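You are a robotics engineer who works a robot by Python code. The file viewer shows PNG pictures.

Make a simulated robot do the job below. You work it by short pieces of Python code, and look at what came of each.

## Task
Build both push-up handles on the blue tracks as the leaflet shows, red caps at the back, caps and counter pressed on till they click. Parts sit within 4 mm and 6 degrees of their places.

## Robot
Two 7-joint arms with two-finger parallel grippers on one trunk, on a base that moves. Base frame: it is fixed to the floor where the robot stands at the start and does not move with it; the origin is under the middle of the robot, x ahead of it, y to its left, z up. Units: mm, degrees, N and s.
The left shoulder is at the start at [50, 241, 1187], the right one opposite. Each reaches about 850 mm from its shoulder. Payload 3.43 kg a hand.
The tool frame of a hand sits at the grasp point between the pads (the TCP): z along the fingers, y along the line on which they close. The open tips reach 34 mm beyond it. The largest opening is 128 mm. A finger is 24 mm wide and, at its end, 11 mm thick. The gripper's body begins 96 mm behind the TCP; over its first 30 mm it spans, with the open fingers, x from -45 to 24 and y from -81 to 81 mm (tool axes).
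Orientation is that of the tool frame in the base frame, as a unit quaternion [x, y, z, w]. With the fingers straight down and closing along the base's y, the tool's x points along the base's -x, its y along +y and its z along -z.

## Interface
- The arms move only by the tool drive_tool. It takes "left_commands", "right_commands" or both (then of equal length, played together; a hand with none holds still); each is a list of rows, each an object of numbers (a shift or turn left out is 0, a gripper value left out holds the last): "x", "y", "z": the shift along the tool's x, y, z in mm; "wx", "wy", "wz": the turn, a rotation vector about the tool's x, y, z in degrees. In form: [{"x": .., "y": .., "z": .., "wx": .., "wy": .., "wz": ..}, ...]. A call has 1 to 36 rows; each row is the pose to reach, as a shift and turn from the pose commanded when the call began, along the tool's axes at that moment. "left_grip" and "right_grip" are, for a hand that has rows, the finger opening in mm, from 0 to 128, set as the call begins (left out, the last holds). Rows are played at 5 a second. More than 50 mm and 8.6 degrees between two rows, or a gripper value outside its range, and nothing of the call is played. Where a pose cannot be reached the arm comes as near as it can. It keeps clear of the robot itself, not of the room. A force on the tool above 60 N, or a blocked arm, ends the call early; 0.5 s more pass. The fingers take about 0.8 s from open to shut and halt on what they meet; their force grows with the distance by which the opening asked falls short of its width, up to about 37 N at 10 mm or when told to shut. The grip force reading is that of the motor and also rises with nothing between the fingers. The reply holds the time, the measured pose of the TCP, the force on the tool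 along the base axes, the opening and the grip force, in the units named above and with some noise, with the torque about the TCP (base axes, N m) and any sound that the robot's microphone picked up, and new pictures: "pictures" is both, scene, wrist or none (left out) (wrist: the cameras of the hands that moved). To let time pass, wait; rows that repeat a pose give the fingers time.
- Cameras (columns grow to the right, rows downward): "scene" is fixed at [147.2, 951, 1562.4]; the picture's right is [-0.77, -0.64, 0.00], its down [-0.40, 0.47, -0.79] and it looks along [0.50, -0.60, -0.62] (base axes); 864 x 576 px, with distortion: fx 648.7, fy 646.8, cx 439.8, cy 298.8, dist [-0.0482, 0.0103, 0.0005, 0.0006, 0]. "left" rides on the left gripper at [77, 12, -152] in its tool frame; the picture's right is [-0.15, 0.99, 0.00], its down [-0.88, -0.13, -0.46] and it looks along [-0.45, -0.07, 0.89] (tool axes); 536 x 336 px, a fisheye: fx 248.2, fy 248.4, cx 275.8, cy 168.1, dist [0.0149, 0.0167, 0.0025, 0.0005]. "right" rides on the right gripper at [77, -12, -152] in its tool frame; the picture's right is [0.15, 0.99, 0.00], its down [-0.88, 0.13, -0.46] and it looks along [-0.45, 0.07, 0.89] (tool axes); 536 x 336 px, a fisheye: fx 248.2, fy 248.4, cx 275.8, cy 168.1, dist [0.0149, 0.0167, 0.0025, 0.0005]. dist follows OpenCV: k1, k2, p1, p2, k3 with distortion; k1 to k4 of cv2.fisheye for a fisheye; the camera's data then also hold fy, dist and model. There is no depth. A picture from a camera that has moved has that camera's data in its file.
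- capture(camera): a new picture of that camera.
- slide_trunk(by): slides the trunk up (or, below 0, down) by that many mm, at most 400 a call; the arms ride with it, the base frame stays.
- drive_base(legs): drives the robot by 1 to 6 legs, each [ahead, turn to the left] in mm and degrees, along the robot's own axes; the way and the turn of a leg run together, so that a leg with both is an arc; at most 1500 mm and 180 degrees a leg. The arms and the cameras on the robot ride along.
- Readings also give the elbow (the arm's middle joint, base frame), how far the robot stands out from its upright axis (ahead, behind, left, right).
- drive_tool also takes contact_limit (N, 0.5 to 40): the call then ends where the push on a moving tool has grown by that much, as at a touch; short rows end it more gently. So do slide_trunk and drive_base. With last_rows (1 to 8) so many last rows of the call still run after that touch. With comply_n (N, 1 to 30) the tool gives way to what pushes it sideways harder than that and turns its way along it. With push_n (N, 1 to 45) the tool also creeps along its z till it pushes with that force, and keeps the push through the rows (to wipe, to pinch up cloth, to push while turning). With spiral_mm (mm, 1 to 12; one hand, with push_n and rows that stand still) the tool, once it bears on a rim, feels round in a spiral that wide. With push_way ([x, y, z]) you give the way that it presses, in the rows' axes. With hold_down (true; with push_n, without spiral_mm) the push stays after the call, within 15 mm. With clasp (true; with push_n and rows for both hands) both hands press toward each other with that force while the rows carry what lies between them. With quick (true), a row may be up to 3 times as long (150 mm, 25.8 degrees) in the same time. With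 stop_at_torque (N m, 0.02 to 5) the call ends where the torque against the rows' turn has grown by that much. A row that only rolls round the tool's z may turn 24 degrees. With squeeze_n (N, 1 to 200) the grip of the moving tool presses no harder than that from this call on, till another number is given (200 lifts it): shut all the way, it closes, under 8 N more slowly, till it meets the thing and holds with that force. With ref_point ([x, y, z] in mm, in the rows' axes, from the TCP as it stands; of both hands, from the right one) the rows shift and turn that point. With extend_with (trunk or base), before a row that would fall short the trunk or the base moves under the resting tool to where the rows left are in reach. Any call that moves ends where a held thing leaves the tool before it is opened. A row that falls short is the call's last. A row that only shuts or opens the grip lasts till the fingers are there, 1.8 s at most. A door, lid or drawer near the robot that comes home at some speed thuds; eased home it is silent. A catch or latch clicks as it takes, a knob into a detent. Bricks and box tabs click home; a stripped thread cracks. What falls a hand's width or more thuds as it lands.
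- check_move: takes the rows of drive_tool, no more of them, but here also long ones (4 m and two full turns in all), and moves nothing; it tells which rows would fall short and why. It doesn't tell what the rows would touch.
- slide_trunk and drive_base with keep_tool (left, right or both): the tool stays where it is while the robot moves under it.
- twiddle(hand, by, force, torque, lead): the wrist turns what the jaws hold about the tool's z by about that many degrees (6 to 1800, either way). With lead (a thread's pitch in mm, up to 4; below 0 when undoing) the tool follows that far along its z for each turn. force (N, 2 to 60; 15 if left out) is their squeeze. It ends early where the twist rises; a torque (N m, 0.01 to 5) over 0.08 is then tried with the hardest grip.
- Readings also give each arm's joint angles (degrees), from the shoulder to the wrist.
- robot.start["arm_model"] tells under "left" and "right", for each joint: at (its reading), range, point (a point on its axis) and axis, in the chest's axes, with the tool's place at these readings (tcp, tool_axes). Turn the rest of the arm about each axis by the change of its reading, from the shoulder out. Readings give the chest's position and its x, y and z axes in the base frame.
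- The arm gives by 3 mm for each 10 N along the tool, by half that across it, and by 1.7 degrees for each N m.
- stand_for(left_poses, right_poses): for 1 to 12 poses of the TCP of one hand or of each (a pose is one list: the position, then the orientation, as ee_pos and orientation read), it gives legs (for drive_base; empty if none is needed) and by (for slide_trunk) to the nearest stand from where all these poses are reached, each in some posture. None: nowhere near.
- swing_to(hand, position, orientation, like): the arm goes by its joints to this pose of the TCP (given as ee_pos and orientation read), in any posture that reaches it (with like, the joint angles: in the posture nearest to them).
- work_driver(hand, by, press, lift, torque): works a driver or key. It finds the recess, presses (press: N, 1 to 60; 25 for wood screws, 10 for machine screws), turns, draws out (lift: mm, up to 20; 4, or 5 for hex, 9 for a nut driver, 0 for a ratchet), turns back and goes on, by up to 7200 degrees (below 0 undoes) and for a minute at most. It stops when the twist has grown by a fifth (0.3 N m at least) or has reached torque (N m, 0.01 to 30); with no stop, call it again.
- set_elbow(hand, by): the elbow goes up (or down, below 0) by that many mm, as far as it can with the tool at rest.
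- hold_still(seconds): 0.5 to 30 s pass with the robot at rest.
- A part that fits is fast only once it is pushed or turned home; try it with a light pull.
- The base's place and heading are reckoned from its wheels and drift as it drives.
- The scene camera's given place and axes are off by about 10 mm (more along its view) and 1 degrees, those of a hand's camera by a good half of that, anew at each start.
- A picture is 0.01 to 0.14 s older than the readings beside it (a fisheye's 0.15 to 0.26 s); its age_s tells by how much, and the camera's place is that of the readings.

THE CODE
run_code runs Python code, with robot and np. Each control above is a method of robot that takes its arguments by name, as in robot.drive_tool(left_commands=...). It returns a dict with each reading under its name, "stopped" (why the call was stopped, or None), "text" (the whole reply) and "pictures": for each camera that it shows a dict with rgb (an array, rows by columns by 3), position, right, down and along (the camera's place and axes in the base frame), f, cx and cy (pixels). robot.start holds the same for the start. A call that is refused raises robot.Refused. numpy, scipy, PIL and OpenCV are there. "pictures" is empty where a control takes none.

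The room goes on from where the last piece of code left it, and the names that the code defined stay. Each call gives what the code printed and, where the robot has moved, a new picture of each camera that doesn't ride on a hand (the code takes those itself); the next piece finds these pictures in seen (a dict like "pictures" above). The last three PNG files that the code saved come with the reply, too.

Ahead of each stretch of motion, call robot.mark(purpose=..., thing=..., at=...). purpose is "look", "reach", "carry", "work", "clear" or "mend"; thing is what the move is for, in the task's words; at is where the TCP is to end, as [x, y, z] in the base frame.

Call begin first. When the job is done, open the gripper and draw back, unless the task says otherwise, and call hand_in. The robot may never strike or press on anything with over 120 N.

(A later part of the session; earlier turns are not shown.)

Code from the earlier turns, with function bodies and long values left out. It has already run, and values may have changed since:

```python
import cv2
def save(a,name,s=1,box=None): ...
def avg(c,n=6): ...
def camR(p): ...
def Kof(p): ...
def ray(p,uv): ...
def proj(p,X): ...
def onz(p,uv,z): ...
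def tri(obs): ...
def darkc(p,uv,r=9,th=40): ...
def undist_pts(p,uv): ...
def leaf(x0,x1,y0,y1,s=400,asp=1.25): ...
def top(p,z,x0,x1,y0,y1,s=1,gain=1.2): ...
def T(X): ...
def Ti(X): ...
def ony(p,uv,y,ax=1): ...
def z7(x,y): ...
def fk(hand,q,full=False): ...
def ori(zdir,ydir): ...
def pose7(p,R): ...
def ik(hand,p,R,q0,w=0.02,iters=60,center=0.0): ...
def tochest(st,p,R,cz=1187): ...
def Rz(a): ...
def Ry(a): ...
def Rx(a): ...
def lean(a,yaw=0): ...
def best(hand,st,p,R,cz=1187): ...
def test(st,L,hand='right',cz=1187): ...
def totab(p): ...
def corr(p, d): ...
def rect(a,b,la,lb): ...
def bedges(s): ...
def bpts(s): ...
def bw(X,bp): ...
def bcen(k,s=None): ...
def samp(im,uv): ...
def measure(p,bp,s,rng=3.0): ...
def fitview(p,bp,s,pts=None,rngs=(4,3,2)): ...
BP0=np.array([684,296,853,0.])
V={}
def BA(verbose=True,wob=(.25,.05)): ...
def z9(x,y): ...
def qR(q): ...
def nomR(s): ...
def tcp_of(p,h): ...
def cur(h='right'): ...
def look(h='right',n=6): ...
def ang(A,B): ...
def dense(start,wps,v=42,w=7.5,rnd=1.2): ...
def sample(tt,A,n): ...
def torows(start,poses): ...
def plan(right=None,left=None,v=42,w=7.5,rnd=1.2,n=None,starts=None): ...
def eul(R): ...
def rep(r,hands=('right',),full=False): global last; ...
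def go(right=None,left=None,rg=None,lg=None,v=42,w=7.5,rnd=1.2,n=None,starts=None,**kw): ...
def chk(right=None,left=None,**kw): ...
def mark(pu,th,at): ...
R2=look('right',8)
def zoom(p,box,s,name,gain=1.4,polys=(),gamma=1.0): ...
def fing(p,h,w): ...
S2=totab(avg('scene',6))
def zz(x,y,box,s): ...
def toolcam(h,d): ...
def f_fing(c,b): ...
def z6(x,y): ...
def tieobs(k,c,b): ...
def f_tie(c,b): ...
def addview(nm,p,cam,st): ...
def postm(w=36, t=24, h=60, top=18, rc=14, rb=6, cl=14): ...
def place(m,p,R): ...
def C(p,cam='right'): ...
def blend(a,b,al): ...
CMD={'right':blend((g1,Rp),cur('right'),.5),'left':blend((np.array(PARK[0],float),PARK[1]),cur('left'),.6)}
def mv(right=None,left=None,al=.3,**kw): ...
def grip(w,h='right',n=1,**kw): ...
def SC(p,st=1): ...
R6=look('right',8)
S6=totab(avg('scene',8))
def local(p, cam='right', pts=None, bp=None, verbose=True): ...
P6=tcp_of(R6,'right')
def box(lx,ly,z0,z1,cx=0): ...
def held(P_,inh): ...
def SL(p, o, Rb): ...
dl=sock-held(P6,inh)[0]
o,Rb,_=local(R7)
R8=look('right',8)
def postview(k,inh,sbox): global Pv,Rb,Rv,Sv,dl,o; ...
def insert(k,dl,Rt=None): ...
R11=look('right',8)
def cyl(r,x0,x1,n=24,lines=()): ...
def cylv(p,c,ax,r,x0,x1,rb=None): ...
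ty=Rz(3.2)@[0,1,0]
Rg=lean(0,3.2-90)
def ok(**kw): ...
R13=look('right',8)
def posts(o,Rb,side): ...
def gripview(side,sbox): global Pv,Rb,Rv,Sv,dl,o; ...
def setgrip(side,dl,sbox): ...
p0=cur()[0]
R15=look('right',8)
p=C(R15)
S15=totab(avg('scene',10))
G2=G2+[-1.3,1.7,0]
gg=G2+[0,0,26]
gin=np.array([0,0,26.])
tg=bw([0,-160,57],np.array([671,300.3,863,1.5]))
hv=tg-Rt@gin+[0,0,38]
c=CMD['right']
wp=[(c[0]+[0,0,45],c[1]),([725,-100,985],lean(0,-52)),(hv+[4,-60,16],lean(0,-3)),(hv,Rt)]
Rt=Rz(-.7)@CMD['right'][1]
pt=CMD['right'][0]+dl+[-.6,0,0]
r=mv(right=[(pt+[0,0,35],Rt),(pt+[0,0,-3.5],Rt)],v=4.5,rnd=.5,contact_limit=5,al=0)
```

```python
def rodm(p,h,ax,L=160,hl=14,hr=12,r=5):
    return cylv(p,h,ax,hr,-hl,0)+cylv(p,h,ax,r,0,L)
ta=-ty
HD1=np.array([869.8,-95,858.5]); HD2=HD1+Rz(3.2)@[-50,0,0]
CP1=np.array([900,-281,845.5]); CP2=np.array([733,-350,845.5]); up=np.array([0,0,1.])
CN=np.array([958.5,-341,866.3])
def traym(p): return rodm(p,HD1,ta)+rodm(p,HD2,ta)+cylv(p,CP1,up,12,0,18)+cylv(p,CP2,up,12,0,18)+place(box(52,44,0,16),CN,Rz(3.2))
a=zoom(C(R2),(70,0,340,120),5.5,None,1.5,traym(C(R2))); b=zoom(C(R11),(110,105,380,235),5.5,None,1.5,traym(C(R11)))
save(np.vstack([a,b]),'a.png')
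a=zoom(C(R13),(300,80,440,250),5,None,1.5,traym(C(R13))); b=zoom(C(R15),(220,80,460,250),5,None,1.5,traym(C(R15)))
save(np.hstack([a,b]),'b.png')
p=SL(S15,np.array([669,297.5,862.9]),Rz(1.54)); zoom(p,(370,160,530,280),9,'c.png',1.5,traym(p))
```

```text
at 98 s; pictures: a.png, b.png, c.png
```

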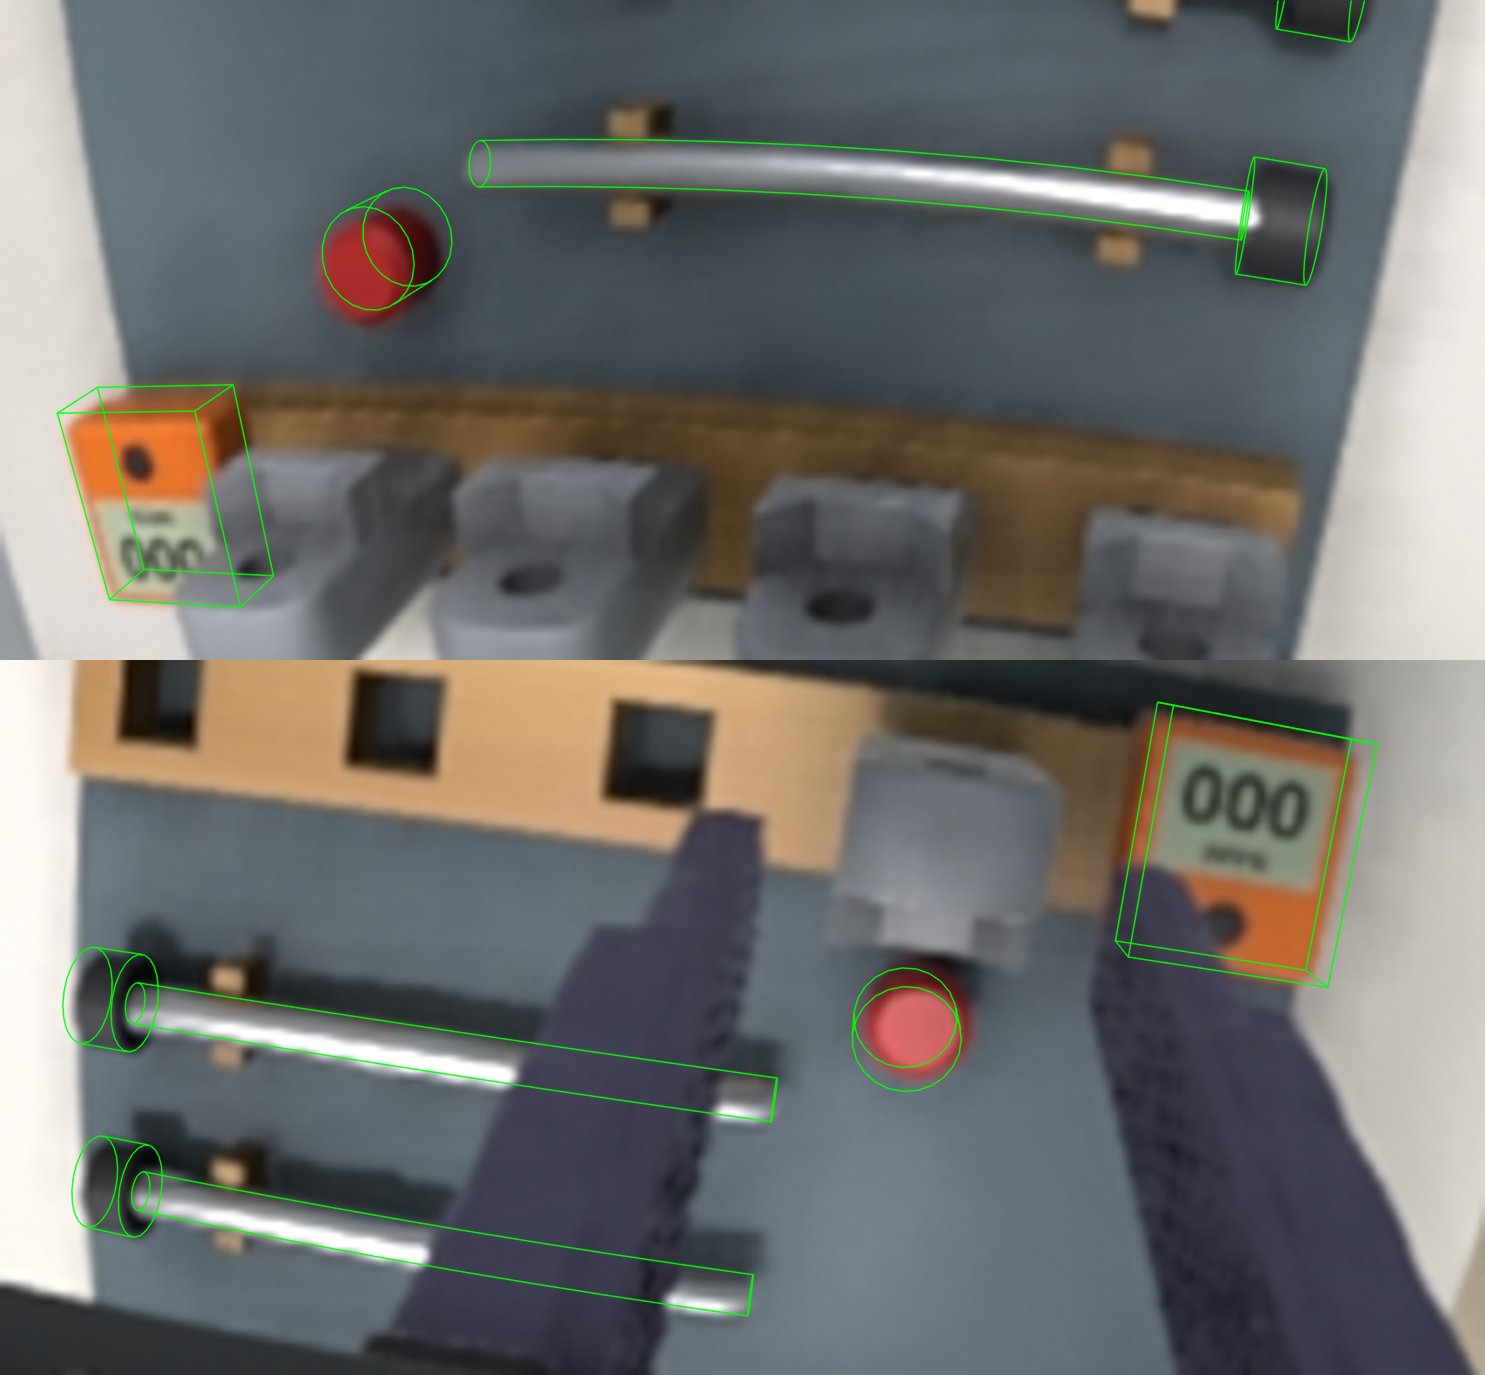

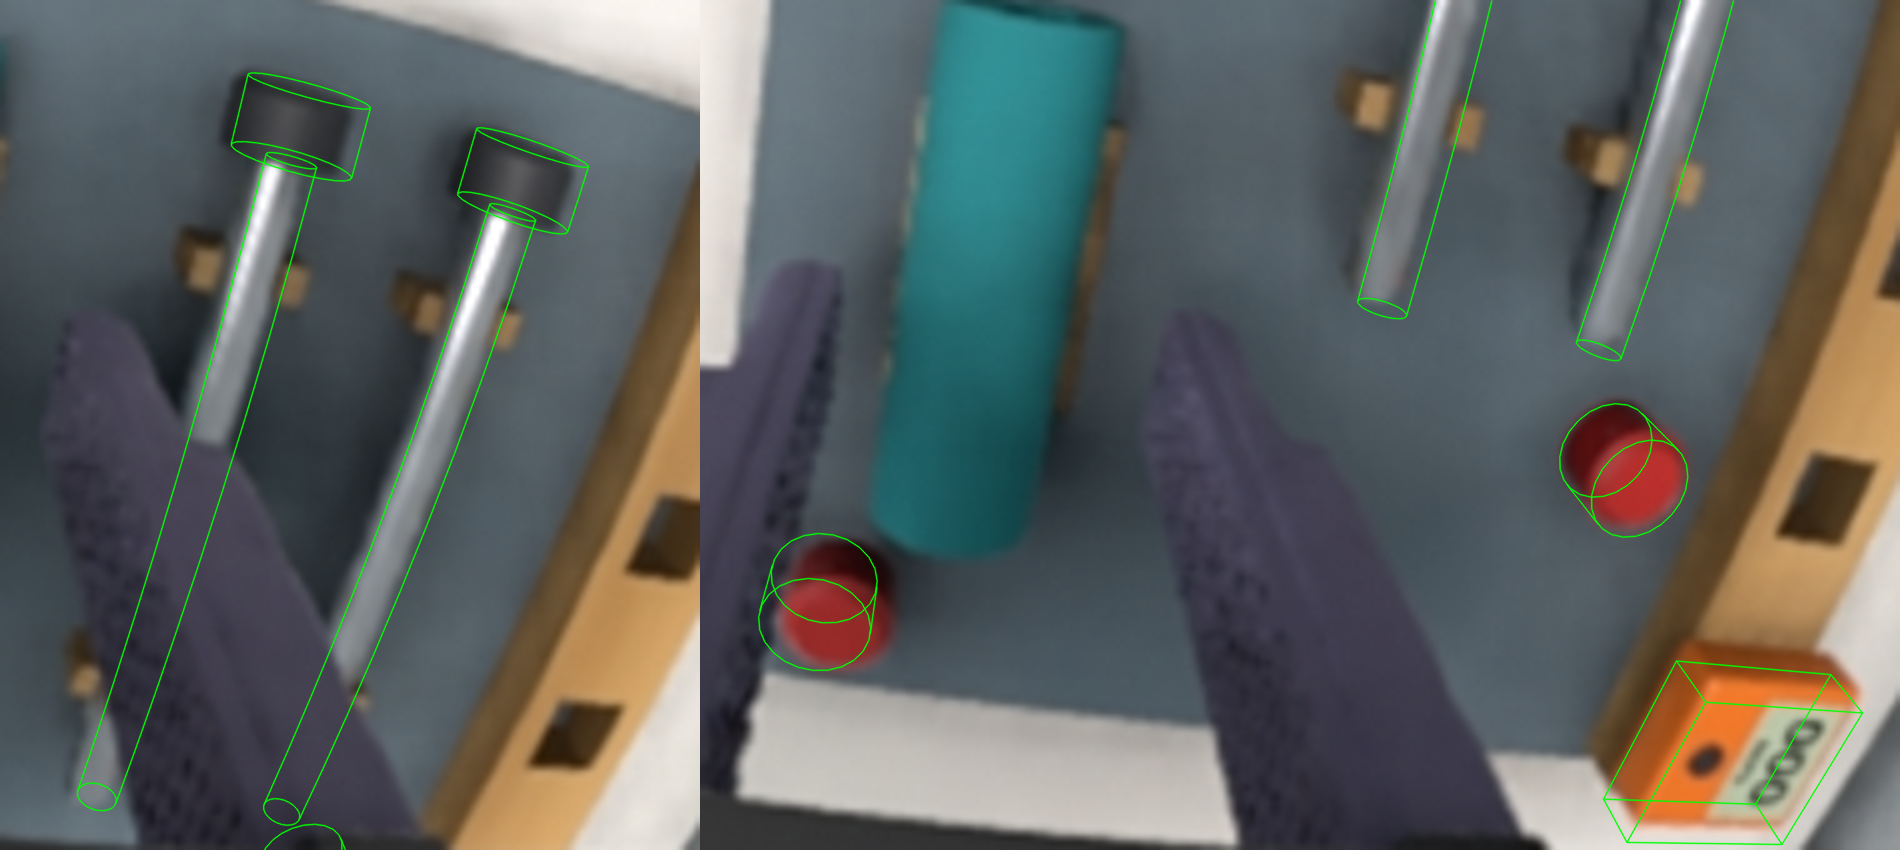

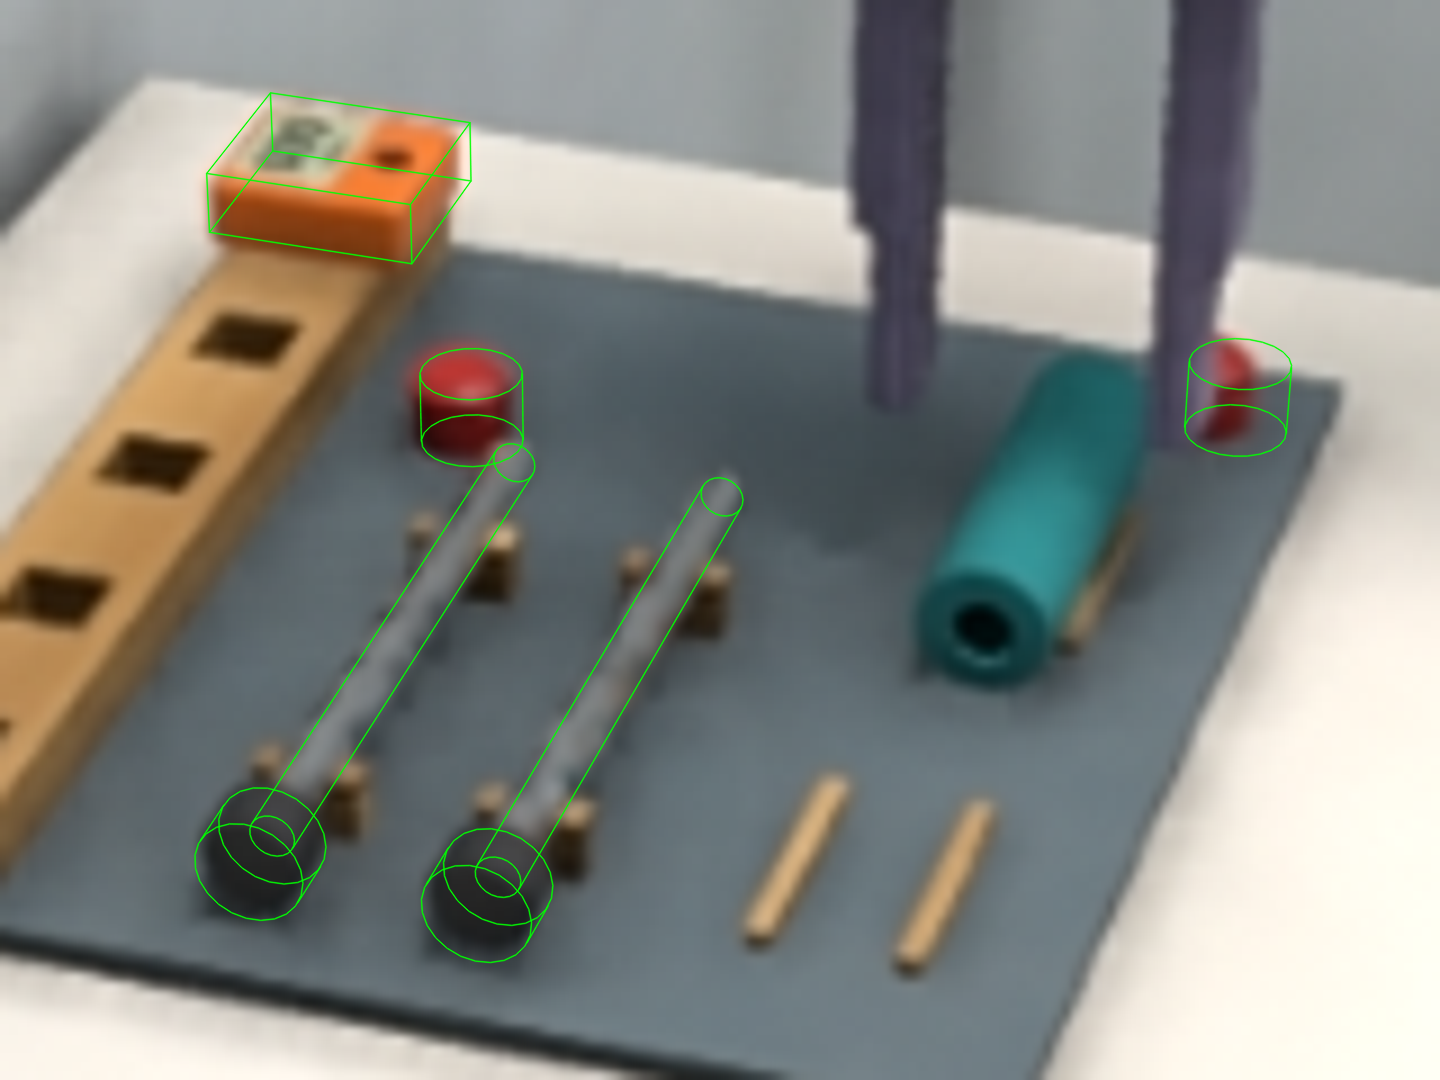

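```python
OB=np.array([673,300.5,863.]); RB=Rz(1.55)
def viaB(p,d):
    s=corr(p,d); s['position']=RB@(s['position']-BP0[:3])+OB
    for a in ['right','down','along']: s[a]=RB@s[a]
    return s
sB=viaB(V['S0']['p'],V['S0']['d']); rB=viaB(V['R1']['p'],V['R1']['d']); lB=viaB(V['L1']['p'],V['L1']['d']); l0B=viaB(V['L0']['p'],V['L0']['d'])
def s35(x,y): return zz(x,y,(10,180),3.5)
def h25(x,y): return zz(x,y,(0,0),2.5)
LP=[]
for n,ob in [('BR corner',[(sB,s35(1248,600)),(rB,h25(515,310)),(lB,h25(205,382))]),('TR corner',[(sB,s35(868,45)),(lB,h25(72,654))]),('g(3,1)',[(sB,s35(960,520)),(rB,h25(571,532))]),('g(1,1)',[(sB,s35(655,892)),(l0B,zz(787,372,(330,120),5))]),('g(2,1)',[(sB,s35(820,688)),(l0B,zz(622,462,(330,120),5)),(rB,h25(705,592))]),('g(1,2)',[(sB,s35(885,1145)),(l0B,zz(640,152,(330,120),5))]),('g(0,1)',[(sB,s35(458,1130)),(l0B,zz(930,277,(330,120),5))])]:
    X,e=tri(ob); LP.append(RB.T@(X-OB)); print(n,X,LP[-1],e)
LP=np.array(LP); LF=np.polyfit(LP[:,2],LP[:,0],1); print('leaflet a = %.3f z + %.1f'%tuple(LF))
def handm(P_,w=30):
    m=box(69,162,-96,-126,-10.5)+[np.array([[x,0,-90],[x,0,-200]]) for x in (-45,-60,-75)]+[np.array([[-80,0,z],[60,0,z]]) for z in (-150,-180,-236)]
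    return place(m,*P_)
p=SL(Sv,o,Rb); a=zoom(p,(400,110,540,300),5,None,1.9,handm(Pv)); b=zoom(p,(400,110,540,300),5,None,1.9); save(np.hstack([a,b]),'a.png')
o6,Rb6,_=local(R6); p=SL(S6,o6,Rb6); a=zoom(p,(265,290,405,480),5,None,1.9,handm(P6)); b=zoom(p,(265,290,405,480),5,None,1.9); save(np.hstack([a,b]),'b.png')
p=SL(S2,np.array([669,297.5,862.9]),Rz(1.54)); a=zoom(p,(335,20,455,160),6.5,None,1.9,handm(tcp_of(R2,'right'))); b=zoom(p,(335,20,455,160),6.5,None,1.9); save(np.hstack([a,b]),'c.png')
```

```text
BR corner [820.44 166.76 847.09] [ 143.77 -137.68  -15.91] [array([-0.5,  0.3]), array([ 0.6, -2.2]), array([-0.2,  1.4])]
TR corner [ 967.59  169.77 1104.99] [ 290.95 -138.65  241.99] [array([-0.1,  0.2]), array([-0.2,  0. ])]
g(3,1) [885.66 273.9  963.69] [211.86 -32.34 100.69] [array([-0.6, -0.5]), array([ 0.3, -0.6])]
g(1,1) [881.57 473.15 963.32] [213.16 166.94 100.32] [array([-0.6, -0.9]), array([-0.1, -0.5])]
g(2,1) [882.05 373.54 963.03] [210.95  67.36 100.03] [array([0.6, 0.5]), array([-0. ,  0.1]), array([-0.2,  0.5])]
g(1,2) [814.95 471.16 848.69] [146.51 166.76 -14.31] [array([0.5, 0.5]), array([0.1, 0.3])]
g(0,1) [878.42 572.26 963.5 ] [212.7 266.1 100.5] [array([0. , 0.1]), array([0., 0.])]
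leaflet a = 0.569 z + 154.4
local board [674.49 300.21 862.61] [ 1.55 -0.08 -0.06] 151 0.08
at 98 s; pictures: a.png, b.png, c.png
```

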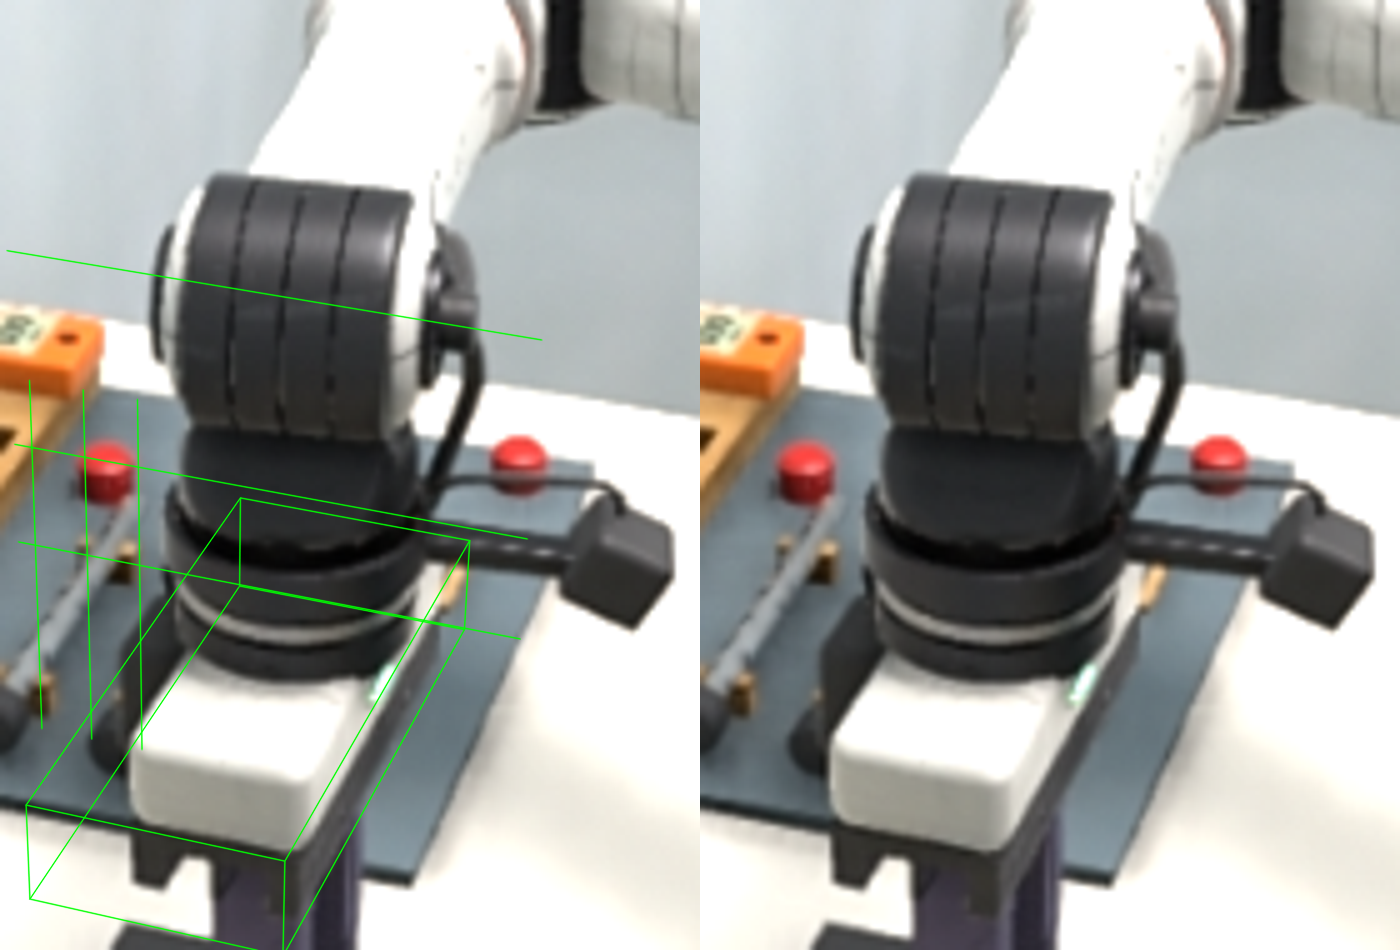

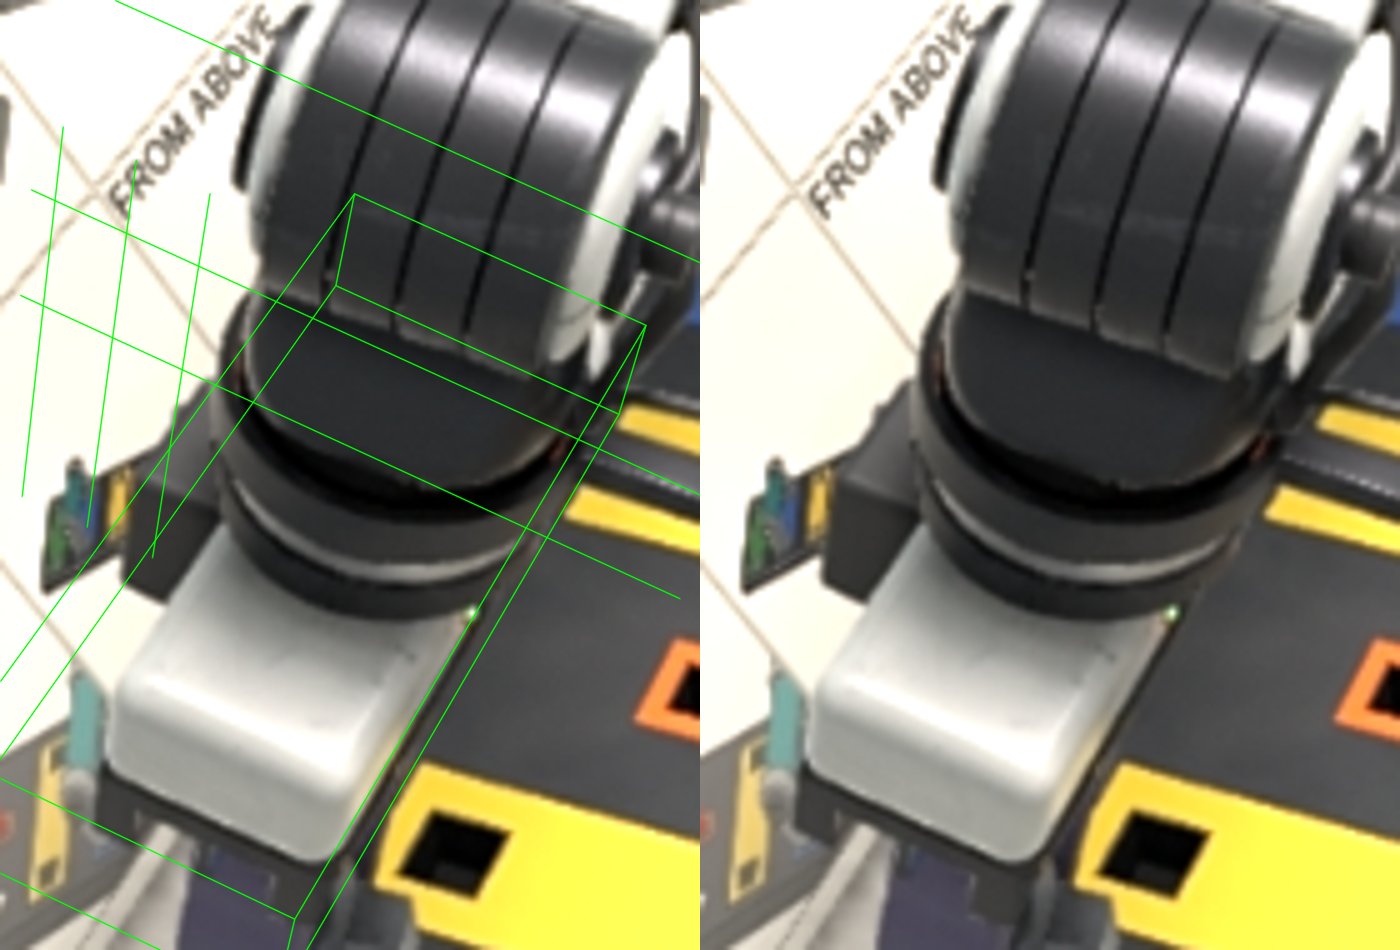

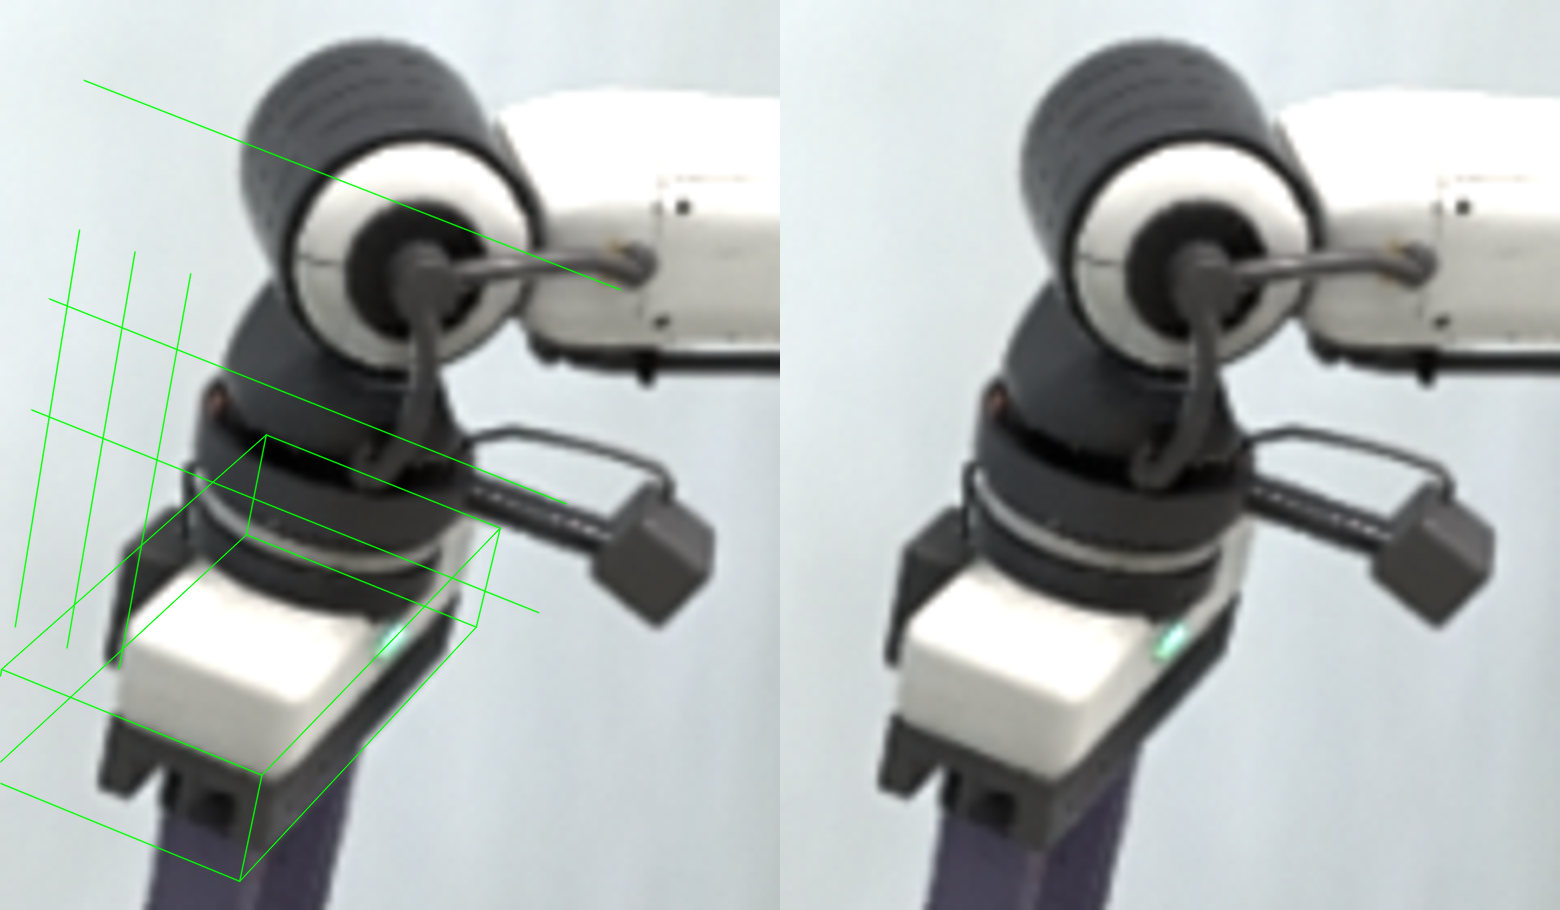

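```python
LAM=33
def rodR(roll=0,yaw=1.55): return Rz(yaw)@Rx(roll)@lean(LAM)
print(rodR(25)[:,2])
def at(pt,R,off): return np.array(pt,float)-R@np.array(off,float)
ho=[0,0,26]
LB=[('pick near',at([820,-90,858.5],rodR(0,-86.8),ho),rodR(0,-86.8)),('R start',at([428,133,920],rodR(),ho),rodR()),('R end',at([597,138,920],rodR(),ho),rodR()),('L start',at([420,453,920],rodR(20),ho),rodR(20)),('L end',at([589,458,920],rodR(20),ho),rodR(20)),('L end0',at([589,458,920],rodR(0),ho),rodR(0))]
test((45,-52,65),LB)
test((273,178,25.4),[('pick far',at([870,-88,858.5],rodR(0,-86.8),ho),rodR(0,-86.8))])
AL=73
def capPick(az): return lean(-AL,180+az)
def capPut(roll=0): return Rz(1.55)@Rx(roll)@lean(90-AL,180)
print(capPick(-30),capPut())
co=[-7,0,26]
LC=[('cap1',at([902,-282,854],capPick(-25),co),capPick(-25)),('cap2',at([738,-351,854],capPick(-55),co),capPick(-55)),('putL',at([752,463,920],capPut(),co),capPut()),('putL-',at([770,463,950],capPut(),co),capPut()),('putR',at([760,143,920],capPut(),co),capPut()),('cnt',at([958,-337,876],lean(-35,183.2),ho),lean(-35,183.2)),('cntP',at([693,301,873],lean(-35,181.5),ho),lean(-35,181.5))]
test((246,210,40),LC)
def backR(l,roll): return Rz(1.55)@Rx(roll)@lean(l)
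LL=[(f'{s} {l} {ro}',at([u,v,920],backR(l,ro),[0,0,34]),backR(l,ro)) for s,u,v in (('L',582,458),('R',590,138)) for l,ro in ((0,0),(0,-45),(30,-45),(45,-45))]
test((246,210,40),LL,'left')
```

```text
[ 0.53  0.37 -0.76]
stand (45, -52, 65)
pick near  [  78.   73.  -96.   54. -106.   96.  -46.] err 0 marg 19 [ 155. -532.  -25.]
R start    [ 111.   36. -123.  141. -103.   96.  -14.] err 0 marg 3 [ 297. -410.   83.]
R end      [  88.   72.  -98.  129. -125.   99.  -60.] err 0 marg 15 [ 163. -531.   -6.]
L start    [  97.   12. -112.   82. -117.   83.  -35.] err 0 marg 32 [ 355. -288.   32.]
L end      [  92.   28. -106.   72. -123.   73.  -57.] err 0 marg 41 [ 333. -368.    6.]
L end0     [  90.   10. -105.   40. -111.   83.  -83.] err 0 marg 32 [ 359. -275.   -3.]
stand (273, 178, 25.4)
pick far   [  89.   59. -108.   90. -110.   98.  -34.] err 0 marg 17 [ 228. -496.   -9.]
[[ 0.25 -0.5   0.83]
 [-0.15 -0.87 -0.48]
 [ 0.96  0.   -0.29]] [[ 0.96  0.03 -0.29]
 [ 0.03 -1.   -0.01]
 [-0.29  0.   -0.96]]
stand (246, 210, 40)
cap1       [ -66.  120.  -37.  104. -164.   79. -153.] err 189 marg 0 [ 190. -515.   45.]
cap2       [ -59.  109.  -46.  116. -164.   84. -160.] err 34 marg 0 [ 132. -539.   33.]
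putL       [ 91.  19. -97.  51. -69.  92.  70.] err 0 marg 23 [ 350. -323.    3.]
putL-      [ 94.  17. -98.  44. -67.  95.  66.] err 0 marg 20 [ 352. -311.   18.]
putR       [ 83.  78. -85. 102. -77.  96.  64.] err 0 marg 19 [ 135. -540.   -9.]
cnt        [  64.  111. -107.   57.  -29.   33.  -46.] err 0 marg 36 [ -34. -538.   34.]
cntP       [  90.   36. -113.  133. -129.  100.  139.] err 0 marg 11 [ 311. -410.   -9.]
stand (246, 210, 40)
L 0 0      [ 96.   9. -96.  92.  95. -85.  44.] err 0 marg 30 [358. 268.  28.]
L 0 -45    [ 69.  22. -70.  76. 112. -87.  12.] err 0 marg 28 [ 327.  339. -100.]
L 30 -45   [ 52.  42. -62. 110.  93. -55.  27.] err 0 marg 34 [ 247.  435. -142.]
L 45 -45   [ 28.  41. -45. 122.  70. -50.  33.] err 0 marg 22 [ 179.  433. -208.]
R 0 0      [ 93. -23. -91.  69.  93. -88.  69.] err 221 marg 0 [327. 102.  14.]
R 0 -45    [ 66.  -9. -82.  86.  93. -64.  49.] err 0 marg 14 [ 328.  171. -119.]
R 30 -45   [ 52.  -1. -86. 115.  38. -60.  86.] err 0 marg 22 [ 295.  213. -189.]
R 45 -45   [ 34.  -2. -88. 121.   7. -66.  88.] err 0 marg 21 [ 222.  212. -257.]
at 98 s; pictures: none, as the robot has not moved
```

```python
Rr=rodR(0,-86.8)
def rodgrasp(hd,R,ax): return hd-8*ax+[0,0,-4]-34*R[:,2]
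gr=rodgrasp(HD1+[-1,.5,0],Rr,ta); print(gr)
p0=cur()[0]
wp=[(p0+[0,0,45],lean(0,1.5)),([780,30,985],lean(18,-48)),(gr+[0,10,55],Rr),(gr+[0,5,26],Rr)]
ok(right=wp)
mark('clear','second grip',p0+[0,0,45])
r=grip(40)
mark('reach','first rod',gr)
r=mv(right=wp)
R18=look('right',8); p=C(R18); S18=totab(avg('scene',8))
zoom(p,(130,80,430,260),5,'a.png',1.5,traym(p))
```

```text
[867.32 -68.02 883.01]
every row is in reach
  > right joints allow a turn about the tool's z of: [250.0, -90.0]
right t 99.1 p [674.86 143.08 944.36] ypr [ 0.77 -0.12  0.12] F [-0.57 -0.12  1.  ] M [-0.02  0.02 -0.03] w 40.2 0.1 q [ 80.  55. -79. 129. -93.  95. -82.] cz 1183.5
  > right joints allow a turn about the tool's z of: [210.0, -140.0]
right t 102.9 p [866.47 -63.39 908.89] ypr [-86.78  33.05   0.18] F [-0.21  0.6   0.5 ] M [-0.   -0.01 -0.02] w 40.2 0.0 q [  85.   60.  -97.   93. -112.  106.  -35.] cz 1181.7
   off [-0.85 -0.36 -0.13] 0.20 None
at 103 s; pictures: scene, a.png
```

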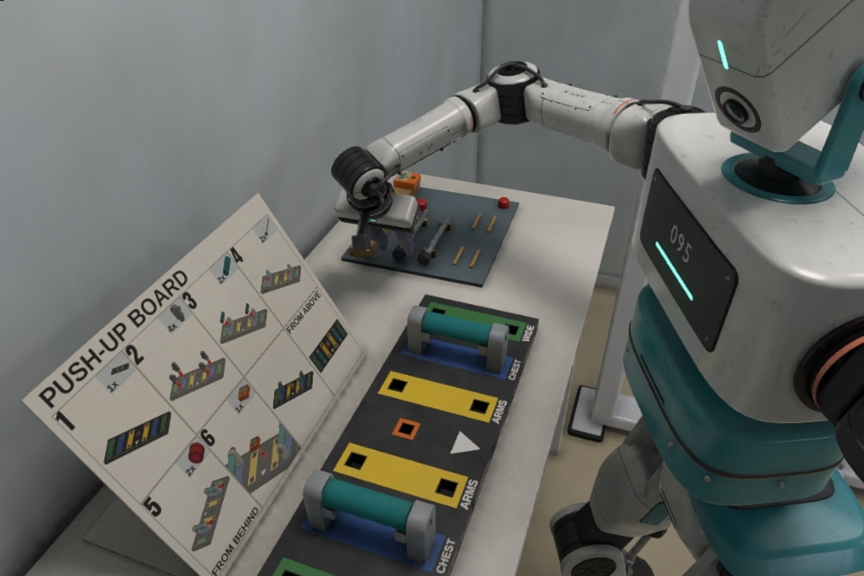

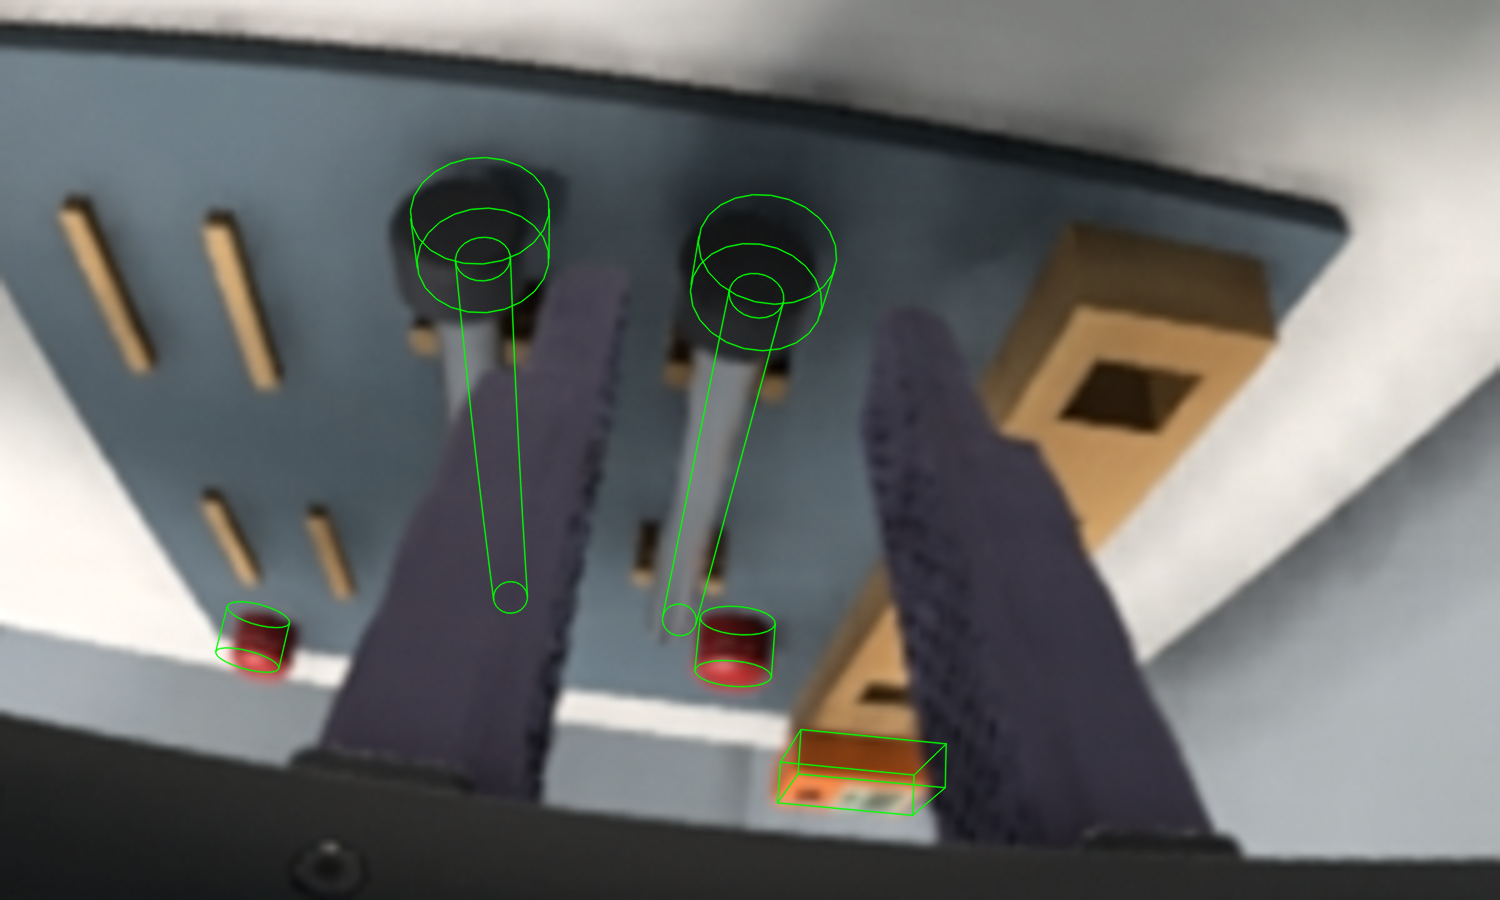

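```python
def grid(im,step=100):
    im=im.copy()
    for x in range(0,im.shape[1],step):
        for y in range(0,im.shape[0],step): cv2.circle(im,(x,y),1,(255,255,0),-1)
    return im
TO=np.array([945.3,-94.9,866.0])
def trayw(TO,yaw=3.2,hh=-7.0):
    R=Rz(yaw); m=[box(22,22,0,0)[0]+[0,-60*i,0] for i in range(4)]+[x+[0,-120,0] for x in box(43,290,-20.5,0)]
    m+=[np.array([[-245,35,-20.5],[-150,35,-20.5],[-100,35,-20.5],[-50,35,-20.5],[35,35,-20.5],[35,-100,-20.5]])]
    for x in (-75,-125):
        for y in (-20,-120):
            for s in (-1,1): m.append(np.array([[x+9.5*s,y,-5.]]))
    return place(m,TO,R),[TO+R@[x,4.8,hh] for x in (-75,-125)]
def tv(p,TO,box_,s,gain=2.0,**kw):
    m,hs=trayw(TO,**kw); return zoom(p,box_,s,None,gain,m+rodm(p,hs[0],ta,hl=13)+rodm(p,hs[1],ta,hl=13),gamma=.8)
save(tv(C(R18),TO+[-2,-2,1],(190,85,410,220),7),'a.png')
save(tv(C(R13),TO+[-2,-1,0],(310,70,480,220),7),'b.png')
save(tv(C(R8),TO+[0,0,0],(200,20,390,140),7),'c.png')
```

```text
at 103 s; pictures: a.png, b.png, c.png
```

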